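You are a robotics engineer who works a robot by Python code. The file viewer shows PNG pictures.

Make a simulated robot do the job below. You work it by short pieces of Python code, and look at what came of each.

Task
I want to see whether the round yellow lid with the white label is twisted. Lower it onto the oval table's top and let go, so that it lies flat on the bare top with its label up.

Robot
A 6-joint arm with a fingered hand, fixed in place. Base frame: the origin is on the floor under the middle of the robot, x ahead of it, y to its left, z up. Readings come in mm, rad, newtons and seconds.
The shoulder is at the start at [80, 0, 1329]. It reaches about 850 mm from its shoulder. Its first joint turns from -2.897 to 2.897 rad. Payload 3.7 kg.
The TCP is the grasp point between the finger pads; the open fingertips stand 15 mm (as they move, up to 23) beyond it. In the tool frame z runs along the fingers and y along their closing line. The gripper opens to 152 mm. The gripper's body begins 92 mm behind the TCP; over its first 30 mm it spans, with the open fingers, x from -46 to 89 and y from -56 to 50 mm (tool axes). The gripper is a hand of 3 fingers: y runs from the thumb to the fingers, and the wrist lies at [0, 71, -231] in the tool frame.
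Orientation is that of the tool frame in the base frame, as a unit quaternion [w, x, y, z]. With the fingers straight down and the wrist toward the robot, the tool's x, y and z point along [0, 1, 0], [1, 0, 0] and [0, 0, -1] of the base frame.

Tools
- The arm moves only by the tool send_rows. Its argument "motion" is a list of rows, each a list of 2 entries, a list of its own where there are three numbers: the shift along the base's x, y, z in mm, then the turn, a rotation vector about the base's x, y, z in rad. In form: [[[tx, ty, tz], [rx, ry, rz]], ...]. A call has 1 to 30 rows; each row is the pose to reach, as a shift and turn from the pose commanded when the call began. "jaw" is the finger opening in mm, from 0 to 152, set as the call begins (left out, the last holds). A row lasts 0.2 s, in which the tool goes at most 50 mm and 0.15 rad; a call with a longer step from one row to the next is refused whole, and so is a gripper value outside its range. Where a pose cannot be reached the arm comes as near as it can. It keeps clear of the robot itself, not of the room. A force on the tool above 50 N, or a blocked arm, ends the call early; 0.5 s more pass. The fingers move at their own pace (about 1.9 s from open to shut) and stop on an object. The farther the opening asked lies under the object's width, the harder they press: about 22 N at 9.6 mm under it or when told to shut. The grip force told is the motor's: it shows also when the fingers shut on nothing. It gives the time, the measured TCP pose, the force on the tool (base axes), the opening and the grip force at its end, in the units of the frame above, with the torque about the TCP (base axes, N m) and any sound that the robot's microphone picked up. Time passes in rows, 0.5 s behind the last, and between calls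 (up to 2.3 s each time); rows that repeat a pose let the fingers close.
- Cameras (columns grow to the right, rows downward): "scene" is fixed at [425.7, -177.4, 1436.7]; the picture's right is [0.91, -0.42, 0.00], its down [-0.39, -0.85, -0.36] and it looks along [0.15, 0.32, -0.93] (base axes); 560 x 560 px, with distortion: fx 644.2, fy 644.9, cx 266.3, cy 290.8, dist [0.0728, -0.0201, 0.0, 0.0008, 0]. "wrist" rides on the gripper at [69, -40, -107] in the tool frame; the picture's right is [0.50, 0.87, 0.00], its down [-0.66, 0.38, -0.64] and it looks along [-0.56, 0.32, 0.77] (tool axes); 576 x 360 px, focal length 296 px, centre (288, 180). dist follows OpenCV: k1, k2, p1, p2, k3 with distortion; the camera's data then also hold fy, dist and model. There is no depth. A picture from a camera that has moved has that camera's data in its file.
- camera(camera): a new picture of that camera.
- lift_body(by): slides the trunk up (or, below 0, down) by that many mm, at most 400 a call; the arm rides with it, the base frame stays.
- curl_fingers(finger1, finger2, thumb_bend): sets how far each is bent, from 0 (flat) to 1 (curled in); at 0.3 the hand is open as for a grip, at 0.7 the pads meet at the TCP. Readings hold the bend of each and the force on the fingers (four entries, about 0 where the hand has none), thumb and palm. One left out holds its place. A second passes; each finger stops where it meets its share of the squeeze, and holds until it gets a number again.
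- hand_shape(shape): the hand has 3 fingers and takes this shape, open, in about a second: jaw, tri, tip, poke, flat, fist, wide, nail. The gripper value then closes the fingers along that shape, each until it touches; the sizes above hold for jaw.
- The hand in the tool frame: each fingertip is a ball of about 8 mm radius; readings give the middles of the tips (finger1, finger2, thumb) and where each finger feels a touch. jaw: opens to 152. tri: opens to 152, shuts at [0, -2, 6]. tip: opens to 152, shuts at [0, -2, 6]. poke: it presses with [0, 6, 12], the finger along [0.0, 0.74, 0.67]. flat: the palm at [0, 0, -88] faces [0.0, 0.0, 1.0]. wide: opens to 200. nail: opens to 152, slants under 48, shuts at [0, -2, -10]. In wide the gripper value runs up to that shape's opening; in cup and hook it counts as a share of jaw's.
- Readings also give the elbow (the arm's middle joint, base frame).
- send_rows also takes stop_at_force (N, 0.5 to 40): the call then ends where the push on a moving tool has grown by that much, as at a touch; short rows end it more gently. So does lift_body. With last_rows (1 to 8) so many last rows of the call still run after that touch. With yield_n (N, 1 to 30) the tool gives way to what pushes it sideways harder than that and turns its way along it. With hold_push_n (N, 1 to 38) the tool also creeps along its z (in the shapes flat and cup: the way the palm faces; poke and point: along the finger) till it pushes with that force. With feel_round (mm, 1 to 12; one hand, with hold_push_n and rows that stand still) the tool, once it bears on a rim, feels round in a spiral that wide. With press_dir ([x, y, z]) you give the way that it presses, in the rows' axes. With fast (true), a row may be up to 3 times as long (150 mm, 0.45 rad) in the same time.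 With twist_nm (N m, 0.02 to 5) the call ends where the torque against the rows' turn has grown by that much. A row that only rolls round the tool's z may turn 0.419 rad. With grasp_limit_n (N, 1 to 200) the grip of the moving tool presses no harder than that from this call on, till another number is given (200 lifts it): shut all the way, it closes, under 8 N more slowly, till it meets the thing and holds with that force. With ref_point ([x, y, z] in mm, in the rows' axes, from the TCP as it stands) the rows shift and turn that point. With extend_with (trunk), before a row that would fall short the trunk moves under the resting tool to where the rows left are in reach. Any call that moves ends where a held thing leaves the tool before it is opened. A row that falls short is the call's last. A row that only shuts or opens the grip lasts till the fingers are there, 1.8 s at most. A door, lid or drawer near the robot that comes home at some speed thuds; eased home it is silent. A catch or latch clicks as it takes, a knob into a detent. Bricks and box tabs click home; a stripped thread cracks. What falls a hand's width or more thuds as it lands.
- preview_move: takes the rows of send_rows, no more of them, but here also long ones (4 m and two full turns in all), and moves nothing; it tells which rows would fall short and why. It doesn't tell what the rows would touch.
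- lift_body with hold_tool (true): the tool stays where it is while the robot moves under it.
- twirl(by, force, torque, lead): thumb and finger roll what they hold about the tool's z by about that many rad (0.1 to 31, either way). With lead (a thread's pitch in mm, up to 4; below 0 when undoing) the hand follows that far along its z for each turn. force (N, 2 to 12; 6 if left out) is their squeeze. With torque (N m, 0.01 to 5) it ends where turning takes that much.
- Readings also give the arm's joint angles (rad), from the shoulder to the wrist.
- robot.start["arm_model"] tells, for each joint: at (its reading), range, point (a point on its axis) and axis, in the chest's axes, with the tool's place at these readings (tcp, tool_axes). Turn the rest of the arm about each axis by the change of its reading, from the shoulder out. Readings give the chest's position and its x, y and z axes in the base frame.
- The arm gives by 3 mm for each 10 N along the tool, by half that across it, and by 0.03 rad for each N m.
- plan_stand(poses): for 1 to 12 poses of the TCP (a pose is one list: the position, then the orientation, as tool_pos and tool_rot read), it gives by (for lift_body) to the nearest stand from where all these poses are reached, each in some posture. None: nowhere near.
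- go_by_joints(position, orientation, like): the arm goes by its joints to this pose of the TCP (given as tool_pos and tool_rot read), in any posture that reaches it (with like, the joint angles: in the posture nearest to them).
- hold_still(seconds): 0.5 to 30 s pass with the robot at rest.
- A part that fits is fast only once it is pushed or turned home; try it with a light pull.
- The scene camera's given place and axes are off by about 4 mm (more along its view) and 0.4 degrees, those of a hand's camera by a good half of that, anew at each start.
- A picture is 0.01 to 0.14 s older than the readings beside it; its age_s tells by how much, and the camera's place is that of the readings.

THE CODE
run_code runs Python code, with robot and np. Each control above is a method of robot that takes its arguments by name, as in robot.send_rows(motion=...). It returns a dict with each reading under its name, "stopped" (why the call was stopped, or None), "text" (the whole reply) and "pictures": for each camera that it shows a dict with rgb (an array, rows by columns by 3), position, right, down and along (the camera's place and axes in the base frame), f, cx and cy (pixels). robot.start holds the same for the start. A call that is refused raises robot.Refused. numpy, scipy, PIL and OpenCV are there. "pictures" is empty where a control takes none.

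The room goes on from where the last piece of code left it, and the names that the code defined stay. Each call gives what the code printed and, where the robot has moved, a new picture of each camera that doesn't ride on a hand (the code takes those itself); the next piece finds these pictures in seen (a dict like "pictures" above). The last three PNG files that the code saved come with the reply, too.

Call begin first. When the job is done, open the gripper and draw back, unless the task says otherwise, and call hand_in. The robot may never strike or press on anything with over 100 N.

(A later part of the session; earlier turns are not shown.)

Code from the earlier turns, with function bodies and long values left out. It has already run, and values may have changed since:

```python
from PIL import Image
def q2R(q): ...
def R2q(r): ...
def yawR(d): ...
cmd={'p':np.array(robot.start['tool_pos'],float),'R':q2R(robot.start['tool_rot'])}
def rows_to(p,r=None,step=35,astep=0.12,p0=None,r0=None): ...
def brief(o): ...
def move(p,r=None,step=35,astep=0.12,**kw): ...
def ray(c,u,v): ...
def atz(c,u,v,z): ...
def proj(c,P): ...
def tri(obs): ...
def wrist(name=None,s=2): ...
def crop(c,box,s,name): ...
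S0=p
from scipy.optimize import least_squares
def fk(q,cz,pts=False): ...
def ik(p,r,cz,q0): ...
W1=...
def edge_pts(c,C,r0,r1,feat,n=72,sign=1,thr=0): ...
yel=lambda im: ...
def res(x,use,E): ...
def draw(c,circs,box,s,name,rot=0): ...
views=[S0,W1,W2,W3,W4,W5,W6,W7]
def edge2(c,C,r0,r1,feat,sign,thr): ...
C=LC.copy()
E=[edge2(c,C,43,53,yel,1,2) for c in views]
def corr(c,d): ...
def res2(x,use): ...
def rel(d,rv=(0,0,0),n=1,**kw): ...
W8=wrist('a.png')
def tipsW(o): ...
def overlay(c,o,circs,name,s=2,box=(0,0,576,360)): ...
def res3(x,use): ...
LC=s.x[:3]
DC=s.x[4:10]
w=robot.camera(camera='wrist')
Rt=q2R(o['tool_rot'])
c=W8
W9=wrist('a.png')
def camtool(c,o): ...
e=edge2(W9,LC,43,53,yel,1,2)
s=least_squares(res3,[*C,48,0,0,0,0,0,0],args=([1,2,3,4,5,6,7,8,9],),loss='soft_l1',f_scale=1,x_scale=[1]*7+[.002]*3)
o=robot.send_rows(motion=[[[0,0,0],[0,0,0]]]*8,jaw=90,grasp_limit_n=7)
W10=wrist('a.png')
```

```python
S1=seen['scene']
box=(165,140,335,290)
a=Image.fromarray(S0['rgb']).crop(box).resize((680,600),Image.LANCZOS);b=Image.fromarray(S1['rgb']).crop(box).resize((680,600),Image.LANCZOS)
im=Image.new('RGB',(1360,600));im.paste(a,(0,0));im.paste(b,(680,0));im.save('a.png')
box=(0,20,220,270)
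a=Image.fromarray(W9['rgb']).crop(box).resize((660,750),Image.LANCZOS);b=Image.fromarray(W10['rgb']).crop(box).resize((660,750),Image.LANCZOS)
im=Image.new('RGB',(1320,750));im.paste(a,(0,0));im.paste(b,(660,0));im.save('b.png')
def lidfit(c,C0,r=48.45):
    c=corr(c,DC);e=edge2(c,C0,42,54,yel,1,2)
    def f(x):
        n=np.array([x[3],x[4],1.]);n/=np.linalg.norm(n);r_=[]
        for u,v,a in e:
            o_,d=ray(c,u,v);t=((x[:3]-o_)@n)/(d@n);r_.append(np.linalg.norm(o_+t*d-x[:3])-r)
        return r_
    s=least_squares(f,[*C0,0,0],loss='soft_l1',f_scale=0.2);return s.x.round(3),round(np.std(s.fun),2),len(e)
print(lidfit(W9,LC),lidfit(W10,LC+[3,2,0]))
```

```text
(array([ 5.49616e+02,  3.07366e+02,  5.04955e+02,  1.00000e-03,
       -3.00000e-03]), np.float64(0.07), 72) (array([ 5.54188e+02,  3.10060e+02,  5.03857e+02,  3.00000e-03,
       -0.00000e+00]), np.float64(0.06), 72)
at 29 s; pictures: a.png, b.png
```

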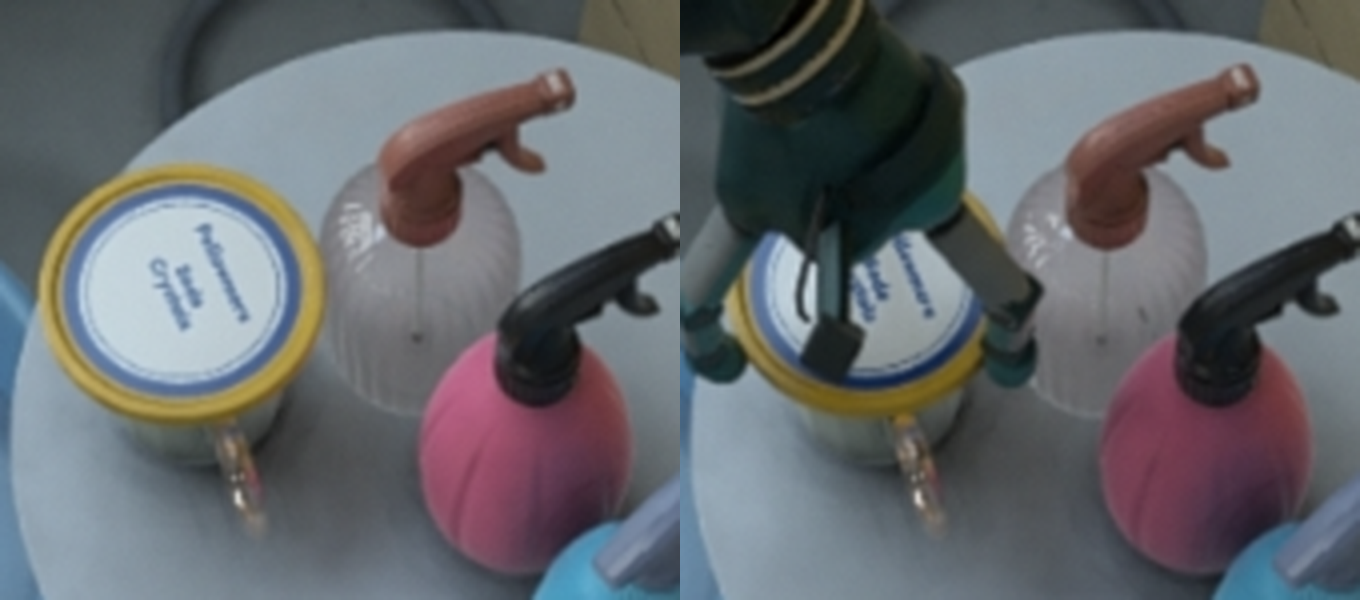

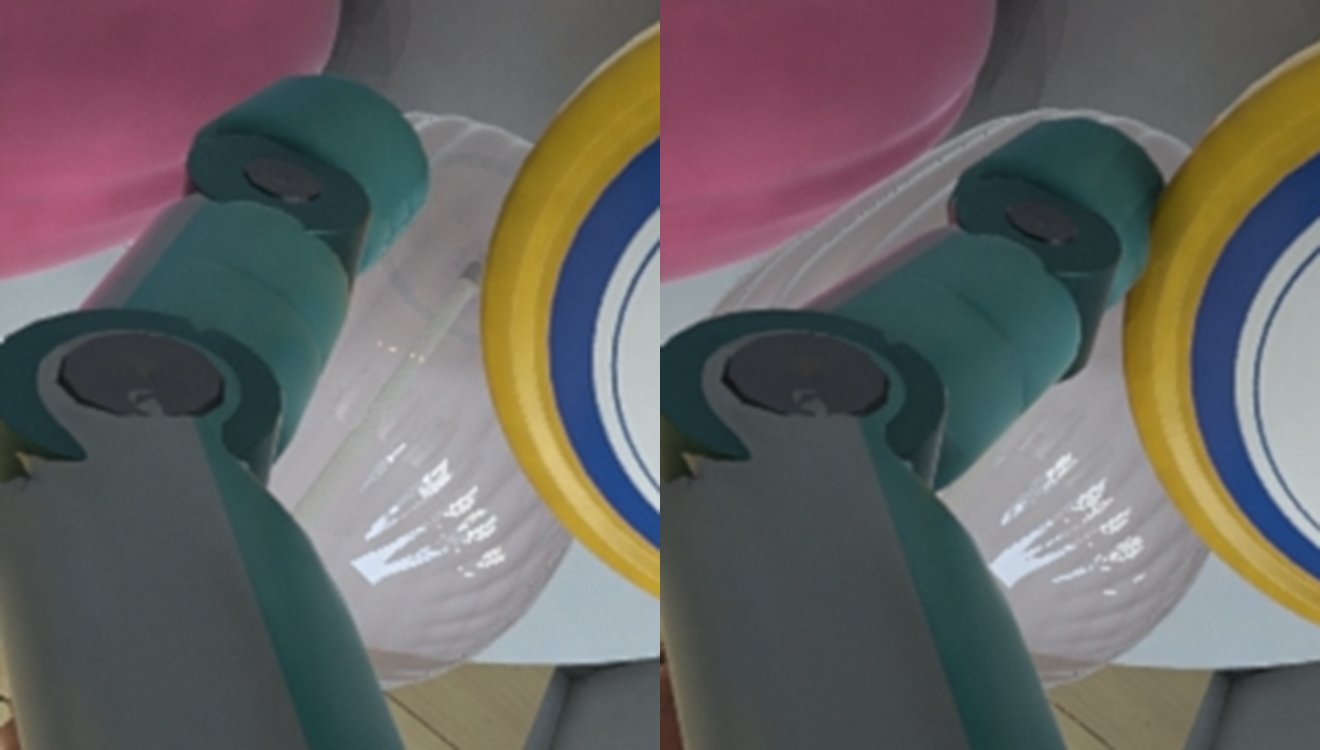

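```python
rows=[[[-1,0,1],[0,0,0]],[[-2,0,3],[0,0,0]],[[-3,0,6],[0,0,0]],[[-4,0,10],[0,0,0]],[[-4,0,15],[0,0,0]],[[-4,0,21],[0,0,0]],[[-4,0,28],[0,0,0]],[[-4,0,35],[0,0,0]]]
o=robot.send_rows(motion=rows,stop_at_force=5);print(o['text'])
cmd['p']=np.array(o['tool_pos']);cmd['R']=q2R(o['tool_rot'])
W11=wrist('a.png');print(camtool(W11,o),lidfit(W11,LC+[0,2,35]))
```

```text
t: 31.8
tool_pos: [545.6, 306.9, 541.7]
tool_rot: [-0.001, -0.309, 0.951, 0.002]
ft_force: [-0.8, -0.2, -0.7]
torque: [0.02, 0.01, -0.02]
grip_width: 110.3
finger_force: 6.8
shape: jaw
bend: [0.42, 0.42, 0.4]
finger forces: [6.5, 6.7, 0.0, 0.1, 6.6, 0.0]
fingertips: [[53.7, 31.1, 6.5], [-54.2, 31.1, 6.1], [-0.2, -67.6, 6.5]]
touch: [[47.8, 28.0, 6.3], [-50.1, 28.1, 5.9], [-0.4, -60.6, 2.8]]
joint angles: [-0.709, 0.935, 0.0, 0.764, -0.702, -1.723, -1.593]
elbow: [304.2, 191.8, 774.1]
joints allow a turn about the tool's z of: [0.175, -1.396]
trunk travel left (down, up): [-310.0, 530.0]
chest position: [0.1, 1.0, 947.6]
chest axes: [[1.0, 0.0, -0.0001], [0.0, 1.0, -0.0002], [0.0001, 0.0002, 1.0]]
[544.37497417 307.75867823 543.03201092] (array([ 5.48617e+02,  3.10267e+02,  5.40822e+02,  4.00000e-03,
       -0.00000e+00]), np.float64(0.08), 72)
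at 32 s; pictures: scene, a.png
```

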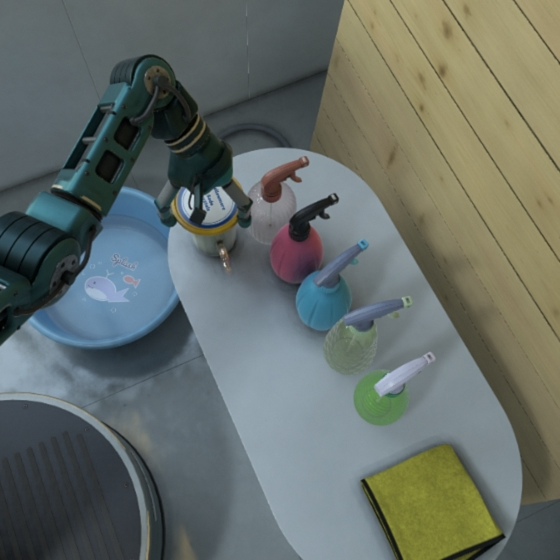

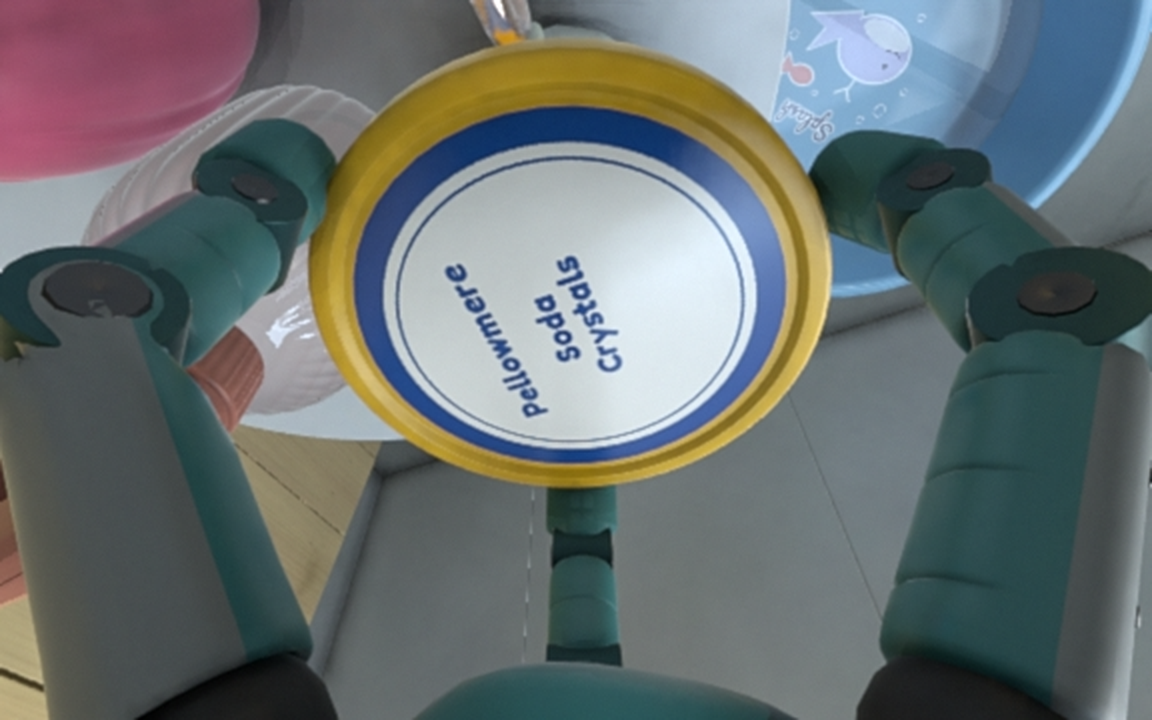

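```python
o=move([522,285,548],None,step=10)
tgt=[526,10,535]
pv=robot.preview_move(motion=rows_to(tgt,None,step=15));print(pv['text'])
print(robot.preview_move(motion=rows_to([526,10,420],None,step=15))['text'])
if pv['text'].startswith('every'):
    o=move(tgt,None,step=15)
W12=wrist('a.png')
```

```text
stopped None; t 33.1; tool_pos [523.1, 285.3, 549.4]; tool_rot [-0.001, -0.309, 0.951, 0.002]; ft_force [-0.9, -0.9, 0.1]; torque [-0.01, -0.03, 0.02]; grip_width 110.3; finger_force 7.1; finger forces [6.5, 6.7, 0.0, 0.0, 6.5, 0.0]; fingertips [[53.7, 31.1, 6.5], [-54.2, 31.1, 6.1], [-0.2, -67.6, 6.5]]; joint angles [-0.705, 0.792, 0.0, 1.086, -0.728, -1.855, -1.716]; elbow [285.2, 173.5, 735.2]; 
every row is in reach
fingertips at the last pose, as now bent (base frame): [[464.0, 2.0, 530.0], [552.0, 66.0, 530.0], [566.0, -45.0, 530.0]]
every row is in reach
fingertips at the last pose, as now bent (base frame): [[464.0, 2.0, 415.0], [552.0, 66.0, 415.0], [566.0, -45.0, 415.0]]
stopped None; t 37.4; tool_pos [526.7, 8.5, 534.3]; tool_rot [-0.001, -0.309, 0.951, 0.003]; ft_force [0.4, 0.0, -0.1]; torque [0.02, 0.0, 0.0]; grip_width 110.3; finger_force 6.9; finger forces [6.1, 6.5, 0.0, 0.1, 6.7, 0.0]; fingertips [[53.7, 31.1, 6.5], [-54.2, 31.1, 6.1], [0.0, -66.9, 7.8]]; joint angles [-0.157, 0.426, 0.0, 1.724, -0.618, -1.751, -2.285]; elbow [250.6, 29.0, 653.5];
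at 37 s; pictures: scene, a.png
```

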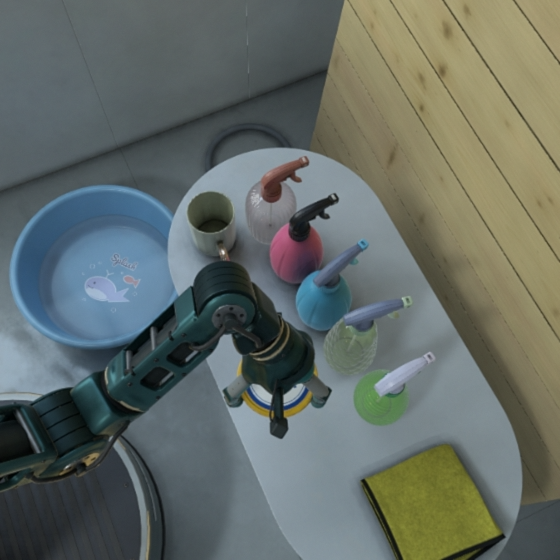

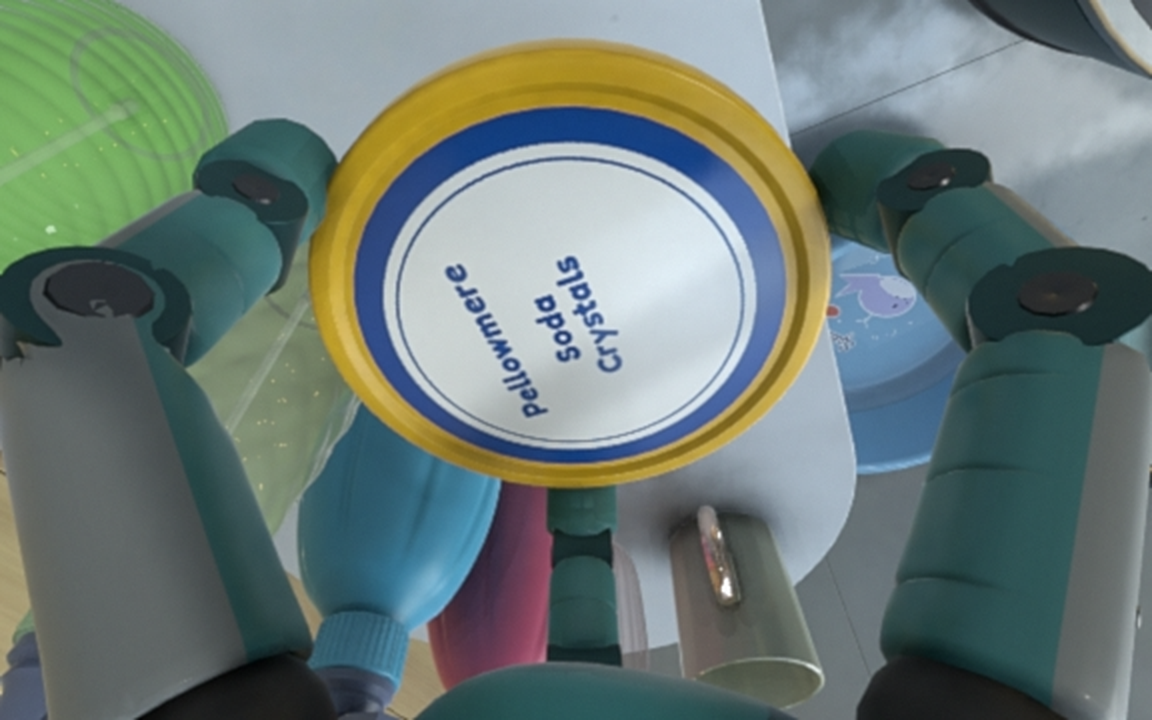

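```python
for z in (405,410,415,420):
    print(z,'W12',[atz(corr(W12,DC),*uv,z).round(1)[:2].tolist() for uv in [(380.5,2),(394,65),(422,200)]],'W1',[atz(corr(W1,DC),*uv,z).round(1)[:2].tolist() for uv in [(195,2),(212,40)]], 'mug',atz(corr(W12,DC),362,257,z).round()[:2])
o=rel([1,0,452-cmd['p'][2]],n=8,stop_at_force=4)
W13=wrist('a.png');print(q2R(o['tool_rot']).as_matrix().round(4),lidfit(W13,np.array(o['tool_pos'])+[4,3,-2]))
```

```text
405 W12 [[450.7, -2.4], [450.5, 45.2], [450.8, 207.7]] W1 [[450.0, 166.1], [447.9, 216.4]] mug [540. 284.]
410 W12 [[451.6, -3.7], [451.5, 42.9], [451.8, 202.0]] W1 [[448.6, 165.7], [446.4, 215.4]] mug [539. 276.]
415 W12 [[452.6, -4.9], [452.4, 40.6], [452.8, 196.3]] W1 [[447.1, 165.3], [445.0, 214.4]] mug [538. 269.]
420 W12 [[453.6, -6.2], [453.4, 38.3], [453.7, 190.6]] W1 [[445.6, 164.8], [443.5, 213.5]] mug [537. 262.]
stopped None; t 41.2; tool_pos [528.0, 8.6, 451.8]; tool_rot [-0.002, -0.309, 0.951, 0.002]; ft_force [0.3, 0.2, -0.1]; torque [-0.01, 0.03, 0.01]; grip_width 110.3; finger_force 7.7; finger forces [6.1, 6.6, 0.0, 0.0, 6.7, 0.0]; fingertips [[53.7, 31.1, 6.5], [-54.2, 31.1, 6.1], [0.0, -66.9, 7.8]]; joint angles [-0.161, 0.354, 0.0, 1.511, -0.609, -1.52, -2.119]; elbow [230.2, 24.3, 642.0]; 
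[[-0.809  -0.5878 -0.005 ]
 [-0.5878  0.809   0.0026]
 [ 0.0026  0.005  -1.    ]] (array([ 5.29645e+02,  1.10230e+01,  4.49914e+02,  4.00000e-03,
       -0.00000e+00]), np.float64(0.08), 72)
at 41 s; pictures: scene, a.png
```

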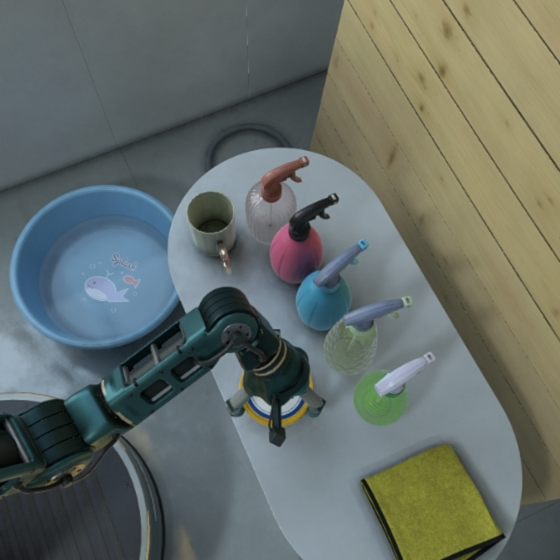

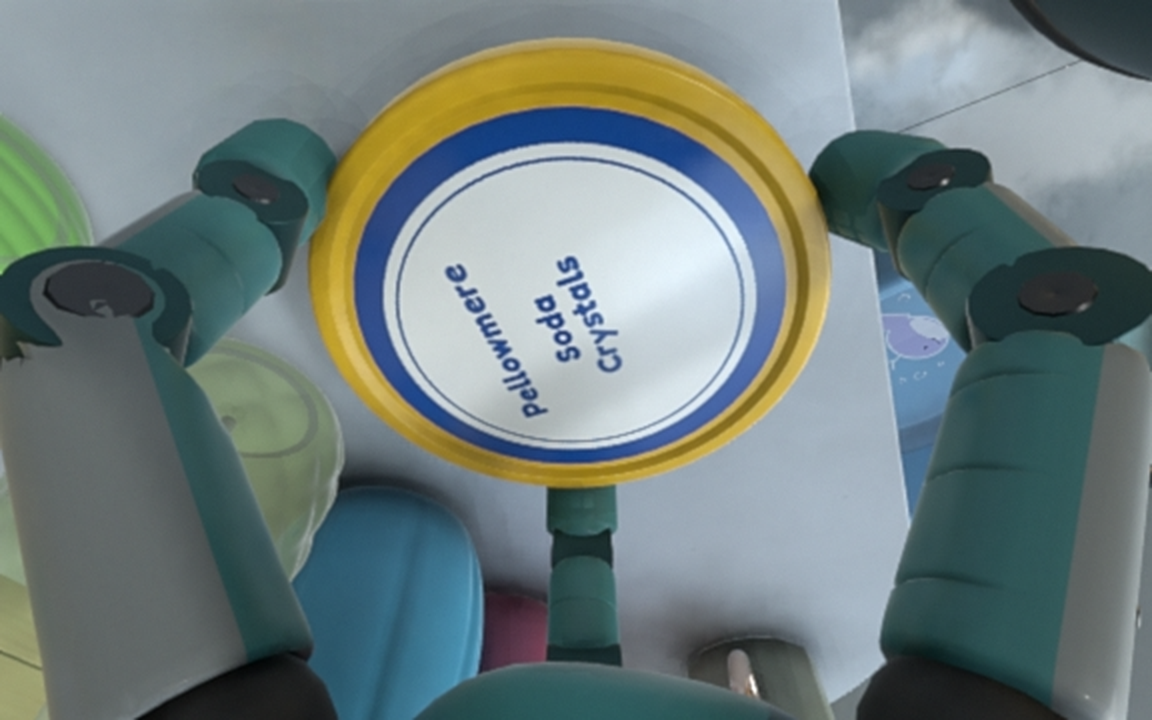

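```python
o=rel([4,0,-10],n=3,stop_at_force=3)
o=rel([0,0,-30],n=30,stop_at_force=2.5)
h=robot.hold_still(seconds=1);print(h['text'])
W14=wrist('a.png');print(camtool(W14,h),lidfit(W14,np.array(h['tool_pos'])+[4,3,-2]))
```

```text
stopped None; t 42.3; tool_pos [531.0, 7.8, 443.6]; tool_rot [-0.002, -0.309, 0.951, 0.002]; ft_force [-0.3, 0.7, 0.0]; torque [0.01, 0.01, -0.01]; grip_width 110.3; finger_force 7.5; finger forces [6.0, 6.7, 0.1, 0.1, 6.6, 0.0]; fingertips [[53.7, 31.1, 6.5], [-54.2, 31.1, 6.1], [0.0, -66.9, 7.8]]; joint angles [-0.157, 0.361, 0.0, 1.464, -0.611, -1.485, -2.096]; elbow [232.1, 23.5, 641.8]; 
stopped stopped in row 21: the force on the tool changed by as much as was asked; the commanded pose now lies on the row's line, as far along as the tool got; t 47.0; tool_pos [531.9, 9.7, 424.5]; tool_rot [-0.001, -0.309, 0.951, 0.003]; ft_force [-0.2, 1.4, 0.5]; torque [0.05, 0.01, -0.01]; grip_width 110.1; finger_force 6.9; finger forces [6.1, 7.7, 0.0, 0.0, 6.8, 0.0]; fingertips [[53.7, 31.1, 6.5], [-54.2, 31.1, 6.1], [0.0, -66.9, 7.8]]; joint angles [-0.159, 0.36, 0.0, 1.398, -0.614, -1.429, -2.054]; elbow [232.1, 23.5, 641.8]; 
t: 47.0
tool_pos: [531.9, 9.7, 424.5]
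tool_rot: [-0.001, -0.309, 0.951, 0.003]
ft_force: [-0.2, 1.4, 0.5]
torque: [0.05, 0.01, -0.01]
grip_width: 110.1
finger_force: 6.9
shape: jaw
bend: [0.42, 0.42, 0.41]
finger forces: [6.1, 7.7, 0.0, 0.0, 6.8, 0.0]
fingertips: [[53.7, 31.1, 6.5], [-54.2, 31.1, 6.1], [0.0, -66.9, 7.8]]
touch: [[48.1, 27.9, 6.3], [-51.1, 27.5, 7.0], [-0.7, -60.3, 3.0]]
joint angles: [-0.159, 0.36, 0.0, 1.398, -0.614, -1.429, -2.054]
elbow: [232.1, 23.5, 641.8]
joints allow a turn about the tool's z of: [1.222, -0.698]
trunk travel left (down, up): [-309.0, 531.0]
chest position: [-0.1, 0.8, 947.6]
chest axes: [[1.0, 0.0, 0.0001], [0.0, 1.0, 0.0], [-0.0001, 0.0, 1.0]]
stopped in row 21: the force on the tool changed by as much as was asked; the commanded pose now lies on the row's line, as far along as the tool got
t: 48.0
tool_pos: [531.9, 9.7, 424.5]
tool_rot: [-0.001, -0.309, 0.951, 0.002]
ft_force: [0.3, 0.7, 1.3]
mean force: [-0.05, -0.12, 0.73]
torque: [0.05, -0.02, 0.0]
grip_width: 110.1
finger_force: 7.5
shape: jaw
bend: [0.42, 0.42, 0.41]
finger forces: [6.0, 7.5, 0.0, 0.0, 6.8, 0.1]
fingertips: [[53.7, 31.1, 6.5], [-54.2, 31.1, 6.1], [0.0, -66.9, 7.8]]
touch: [[47.8, 28.3, 7.0], [-51.2, 28.4, 6.5], [-0.4, -60.0, 3.0]]
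joint angles: [-0.159, 0.36, 0.0, 1.398, -0.614, -1.429, -2.054]
elbow: [232.1, 23.5, 641.8]
trunk travel left (down, up): [-309.0, 531.0]
chest position: [-0.0, 0.8, 947.6]
chest axes: [[1.0, 0.0, 0.0], [0.0, 1.0, 0.0], [0.0, 0.0, 1.0]]
[532.57497417  10.05867823 423.03201092] (array([ 5.37134e+02,  1.26520e+01,  4.21091e+02,  6.00000e-03,
       -3.00000e-03]), np.float64(0.08), 72)
at 48 s; pictures: scene, a.png
```

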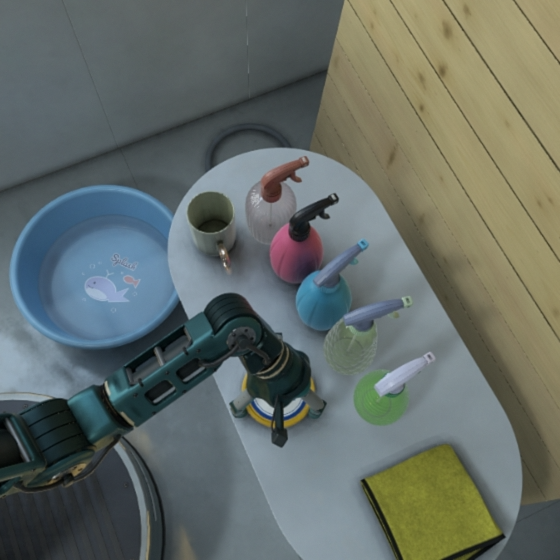

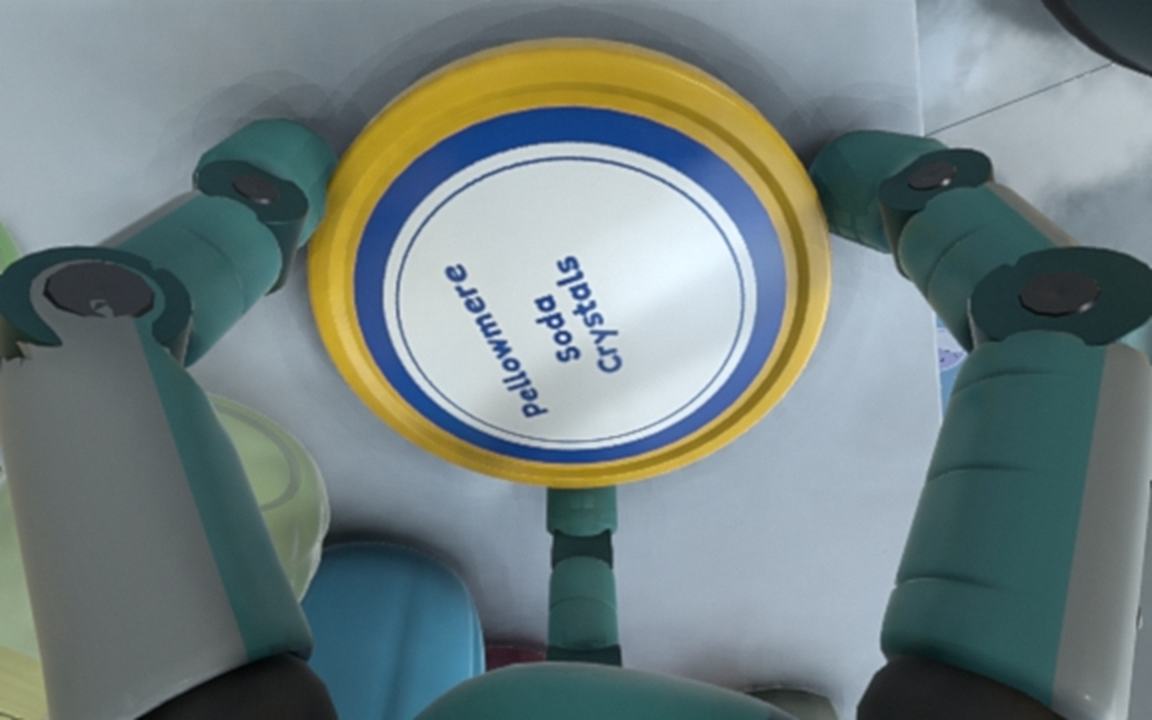

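```python
o=robot.send_rows(motion=[[[0,0,-0.3],[0,0,0]]]*2+[[[0,0,-0.5],[0,0,0]]]*3,grasp_limit_n=2);brief(o)
o=robot.send_rows(motion=[[[0,0,0],[0,0,0]]]*5,jaw=121);print(o['text'])
Wa=wrist();print(lidfit(Wa,np.array(o['tool_pos'])+[4,3,-5]))
o=robot.send_rows(motion=[[[0,0,0.5],[0,0,0]]]*5,jaw=140);brief(o)
W15=wrist('a.png');print(camtool(W15,o),lidfit(W15,np.array(o['tool_pos'])+[4,3,-6]))
```

```text
stopped None; t 49.5; tool_pos [531.9, 9.7, 424.2]; tool_rot [-0.001, -0.309, 0.951, 0.002]; ft_force [0.5, 0.1, 0.0]; torque [0.04, -0.01, 0.0]; grip_width 111.1; finger_force 2.5; finger forces [2.1, 2.8, 0.0, 0.0, 2.1, 0.0]; fingertips [[53.7, 31.1, 6.5], [-54.2, 31.1, 6.1], [-0.1, -68.3, 6.1]]; joint angles [-0.161, 0.36, 0.0, 1.396, -0.616, -1.429, -2.054]; elbow [232.1, 23.5, 641.8]; 
t: 51.5
tool_pos: [531.9, 9.7, 424.2]
tool_rot: [-0.002, -0.309, 0.951, 0.002]
ft_force: [0.0, -0.1, -0.7]
mean force: [0.06, 0.04, -0.11]
torque: [-0.02, -0.01, -0.01]
grip_width: 120.4
finger_force: 0.1
shape: jaw
bend: [0.38, 0.38, 0.38]
finger forces: [0.1, 0.0, 0.0, 0.0, 0.1, 0.0]
fingertips: [[59.9, 34.2, 6.4], [-58.8, 33.9, 5.7], [-0.5, -70.1, 6.2]]
joint angles: [-0.161, 0.36, 0.0, 1.396, -0.616, -1.429, -2.054]
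elbow: [232.1, 23.5, 641.8]
joints allow a turn about the tool's z of: [1.222, -0.698]
trunk travel left (down, up): [-309.0, 531.0]
chest position: [-0.0, 0.8, 947.6]
chest axes: [[1.0, 0.0, 0.0], [0.0, 1.0, 0.0], [0.0, 0.0, 1.0]]
(array([ 5.36532e+02,  1.28670e+01,  4.12715e+02,  2.00000e-03,
       -3.00000e-03]), np.float64(0.09), 57)
stopped None; t 53.4; tool_pos [531.9, 9.7, 424.2]; tool_rot [-0.002, -0.309, 0.951, 0.002]; ft_force [-0.3, 0.4, 0.7]; torque [-0.03, -0.01, 0.0]; grip_width 138.5; finger_force 0.1; finger forces [0.0, 0.0, 0.0, 0.0, 0.0, 0.0]; fingertips [[68.5, 38.9, 6.5], [-68.6, 38.9, 6.5], [-0.6, -78.0, 6.4]]; joint angles [-0.161, 0.36, 0.0, 1.396, -0.616, -1.429, -2.054]; elbow [232.1, 23.5, 641.8]; 
[532.47129484  10.0927212  422.82612287] (array([ 5.36533e+02,  1.28580e+01,  4.12770e+02,  3.00000e-03,
       -0.00000e+00]), np.float64(0.07), 72)
at 53 s; pictures: scene, a.png
```

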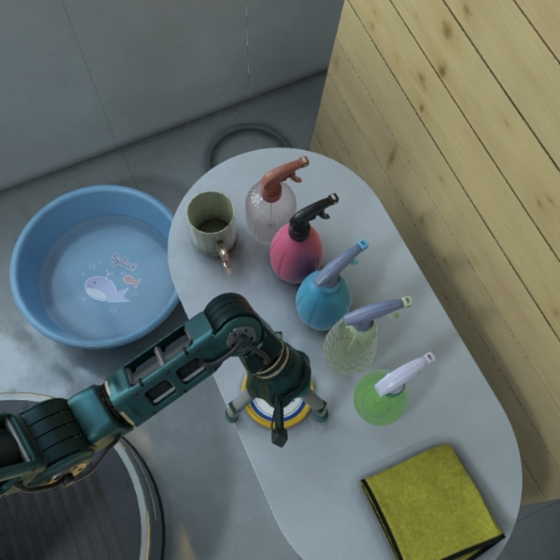

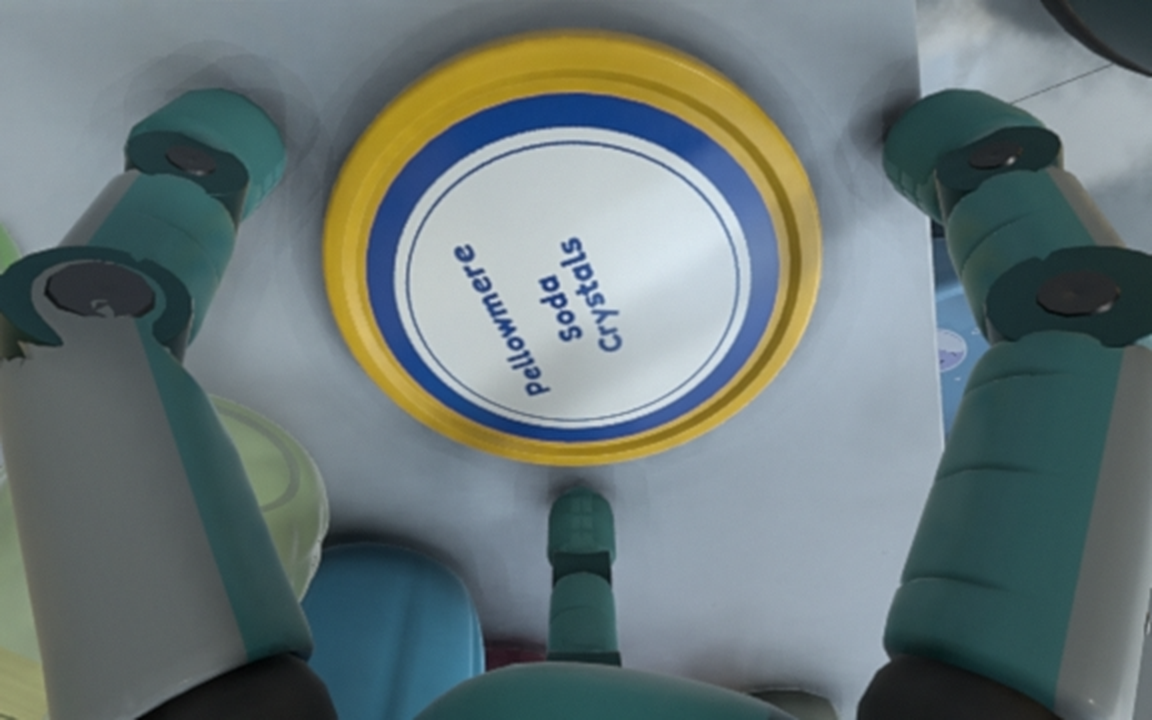

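```python
cmd['p']=np.array(o['tool_pos']);cmd['R']=q2R(o['tool_rot'])
o=rel([0,0,20],n=4,stop_at_force=4)
o=move([525,10,540],None,step=20)
o=robot.lift_body(by=160);brief(o)
cmd['p']=np.array(o['tool_pos']);cmd['R']=q2R(o['tool_rot'])
W16=wrist()
tgt=[390,-20,690]
for tgt,yw in (([380,120,690],140),([400,120,660],140),([400,120,620],145)):
    pv=robot.preview_move(motion=rows_to(tgt,yawR(yw),step=25));print(pv['text'])
    if pv['text'].startswith('every'):
        o=move(tgt,yawR(yw),step=25,jaw=152);break
print(lidfit(W16,np.array([536.5,12.8,412.8])))
S2=robot.camera(camera='scene')['pictures']['scene']
im=Image.new('RGB',(1400,900))
for i,c in enumerate((S0,S2)): im.paste(Image.fromarray(c['rgb']).crop((160,130,440,490)).resize((700,900),Image.LANCZOS),(700*i,0))
im.save('a.png')
Image.fromarray(W16['rgb']).resize((1152,720),Image.LANCZOS).save('b.png')
```

```text
stopped None; t 54.6; tool_pos [531.5, 9.9, 444.2]; tool_rot [-0.001, -0.309, 0.951, 0.002]; ft_force [0.6, -0.4, 1.3]; torque [0.01, -0.03, 0.01]; grip_width 138.5; finger_force 0.1; finger forces [0.1, 0.0, 0.1, 0.0, 0.1, 0.0]; fingertips [[68.5, 38.9, 6.5], [-68.6, 38.9, 6.5], [-0.6, -78.0, 6.4]]; joint angles [-0.161, 0.365, 0.0, 1.464, -0.611, -1.489, -2.094]; elbow [231.2, 26.6, 641.8]; 
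stopped None; t 56.1; tool_pos [524.6, 7.4, 541.6]; tool_rot [-0.001, -0.309, 0.951, 0.002]; ft_force [0.3, -0.5, 0.5]; torque [-0.01, 0.0, 0.04]; grip_width 138.5; finger_force 0.0; finger forces [0.0, 0.1, 0.0, 0.1, 0.0, 0.1]; fingertips [[68.5, 38.9, 6.5], [-68.6, 38.9, 6.5], [-0.6, -78.0, 6.4]]; joint angles [-0.159, 0.426, 0.0, 1.745, -0.623, -1.768, -2.295]; elbow [249.9, 24.1, 652.1]; 
stopped None; t 58.6; tool_pos [523.5, 7.7, 698.5]; tool_rot [-0.002, -0.309, 0.951, 0.002]; ft_force [-0.3, 0.4, 0.1]; torque [0.0, -0.03, 0.0]; grip_width 138.5; finger_force 0.2; finger forces [0.0, 0.1, 0.1, 0.1, 0.0, 0.1]; fingertips [[68.5, 38.9, 6.5], [-68.6, 38.9, 6.5], [-0.6, -78.0, 6.4]]; joint angles [-0.159, 0.424, 0.0, 1.745, -0.621, -1.766, -2.293]; elbow [252.0, 26.7, 811.0]; 
every row is in reach
fingertips at the last pose, as now bent (base frame): [[307.0, 93.0, 686.0], [395.0, 197.0, 686.0], [441.0, 70.0, 686.0]]
stopped None; t 60.5; tool_pos [380.2, 121.6, 690.8]; tool_rot [0.001, -0.423, 0.906, -0.002]; ft_force [-0.8, -0.8, -0.2]; torque [0.0, -0.04, 0.03]; grip_width 151.3; finger_force 0.1; finger forces [0.0, 0.0, 0.0, 0.1, 0.1, 0.1]; fingertips [[72.5, 42.4, 5.0], [-72.8, 41.9, 6.7], [0.2, -85.3, 6.0]]; joint angles [-0.6, 0.127, 0.0, 2.169, -0.735, -1.957, -2.25]; elbow [142.8, 43.1, 772.9]; 
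(array([ 5.36414e+02,  1.35900e+01,  4.13075e+02, -1.10000e-02,
        7.00000e-03]), np.float64(0.14), 48)
at 61 s; pictures: scene, a.png, b.png
```

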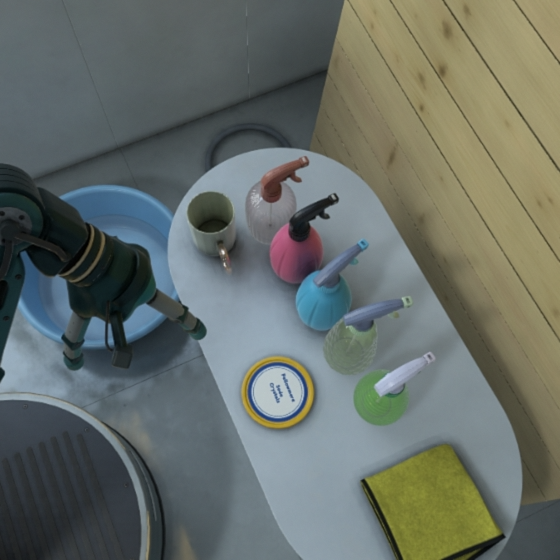

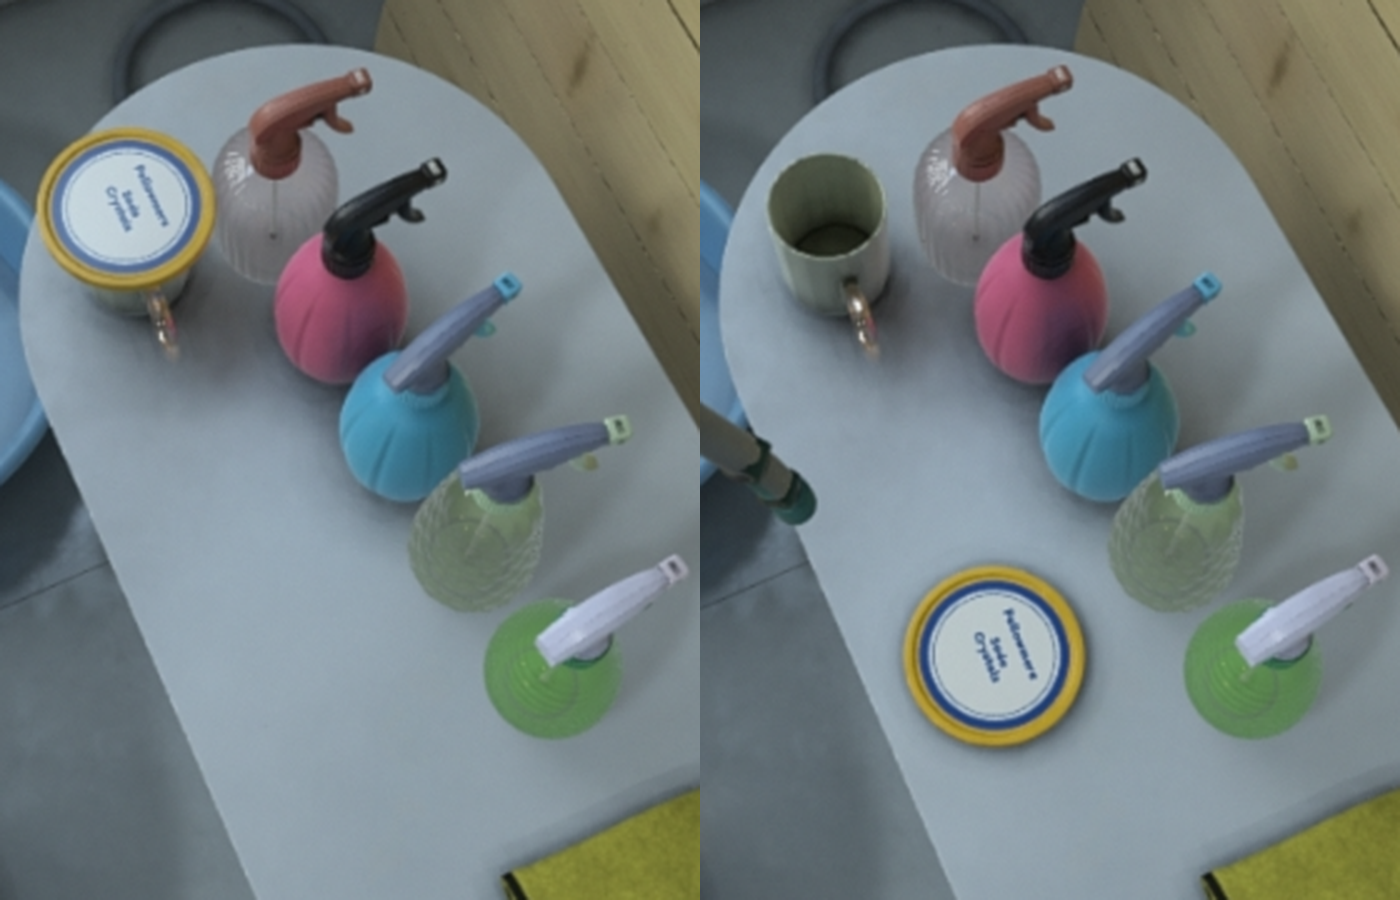

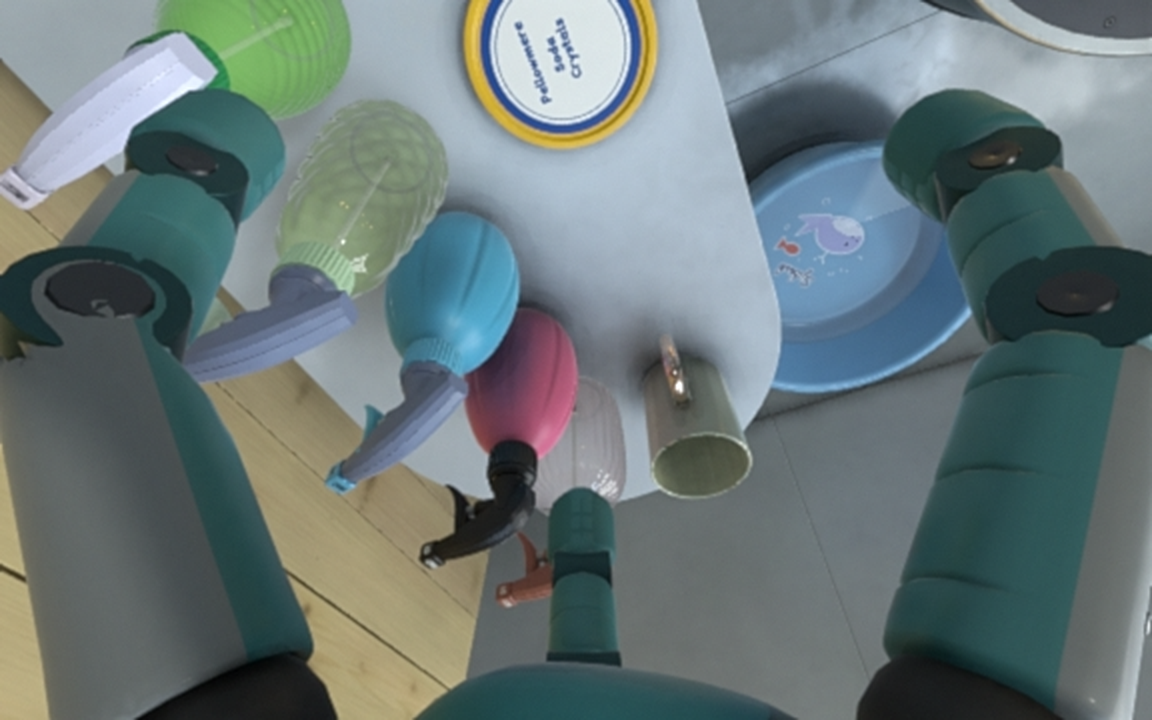

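Request:
hand_in()

```text
Handed in.
```

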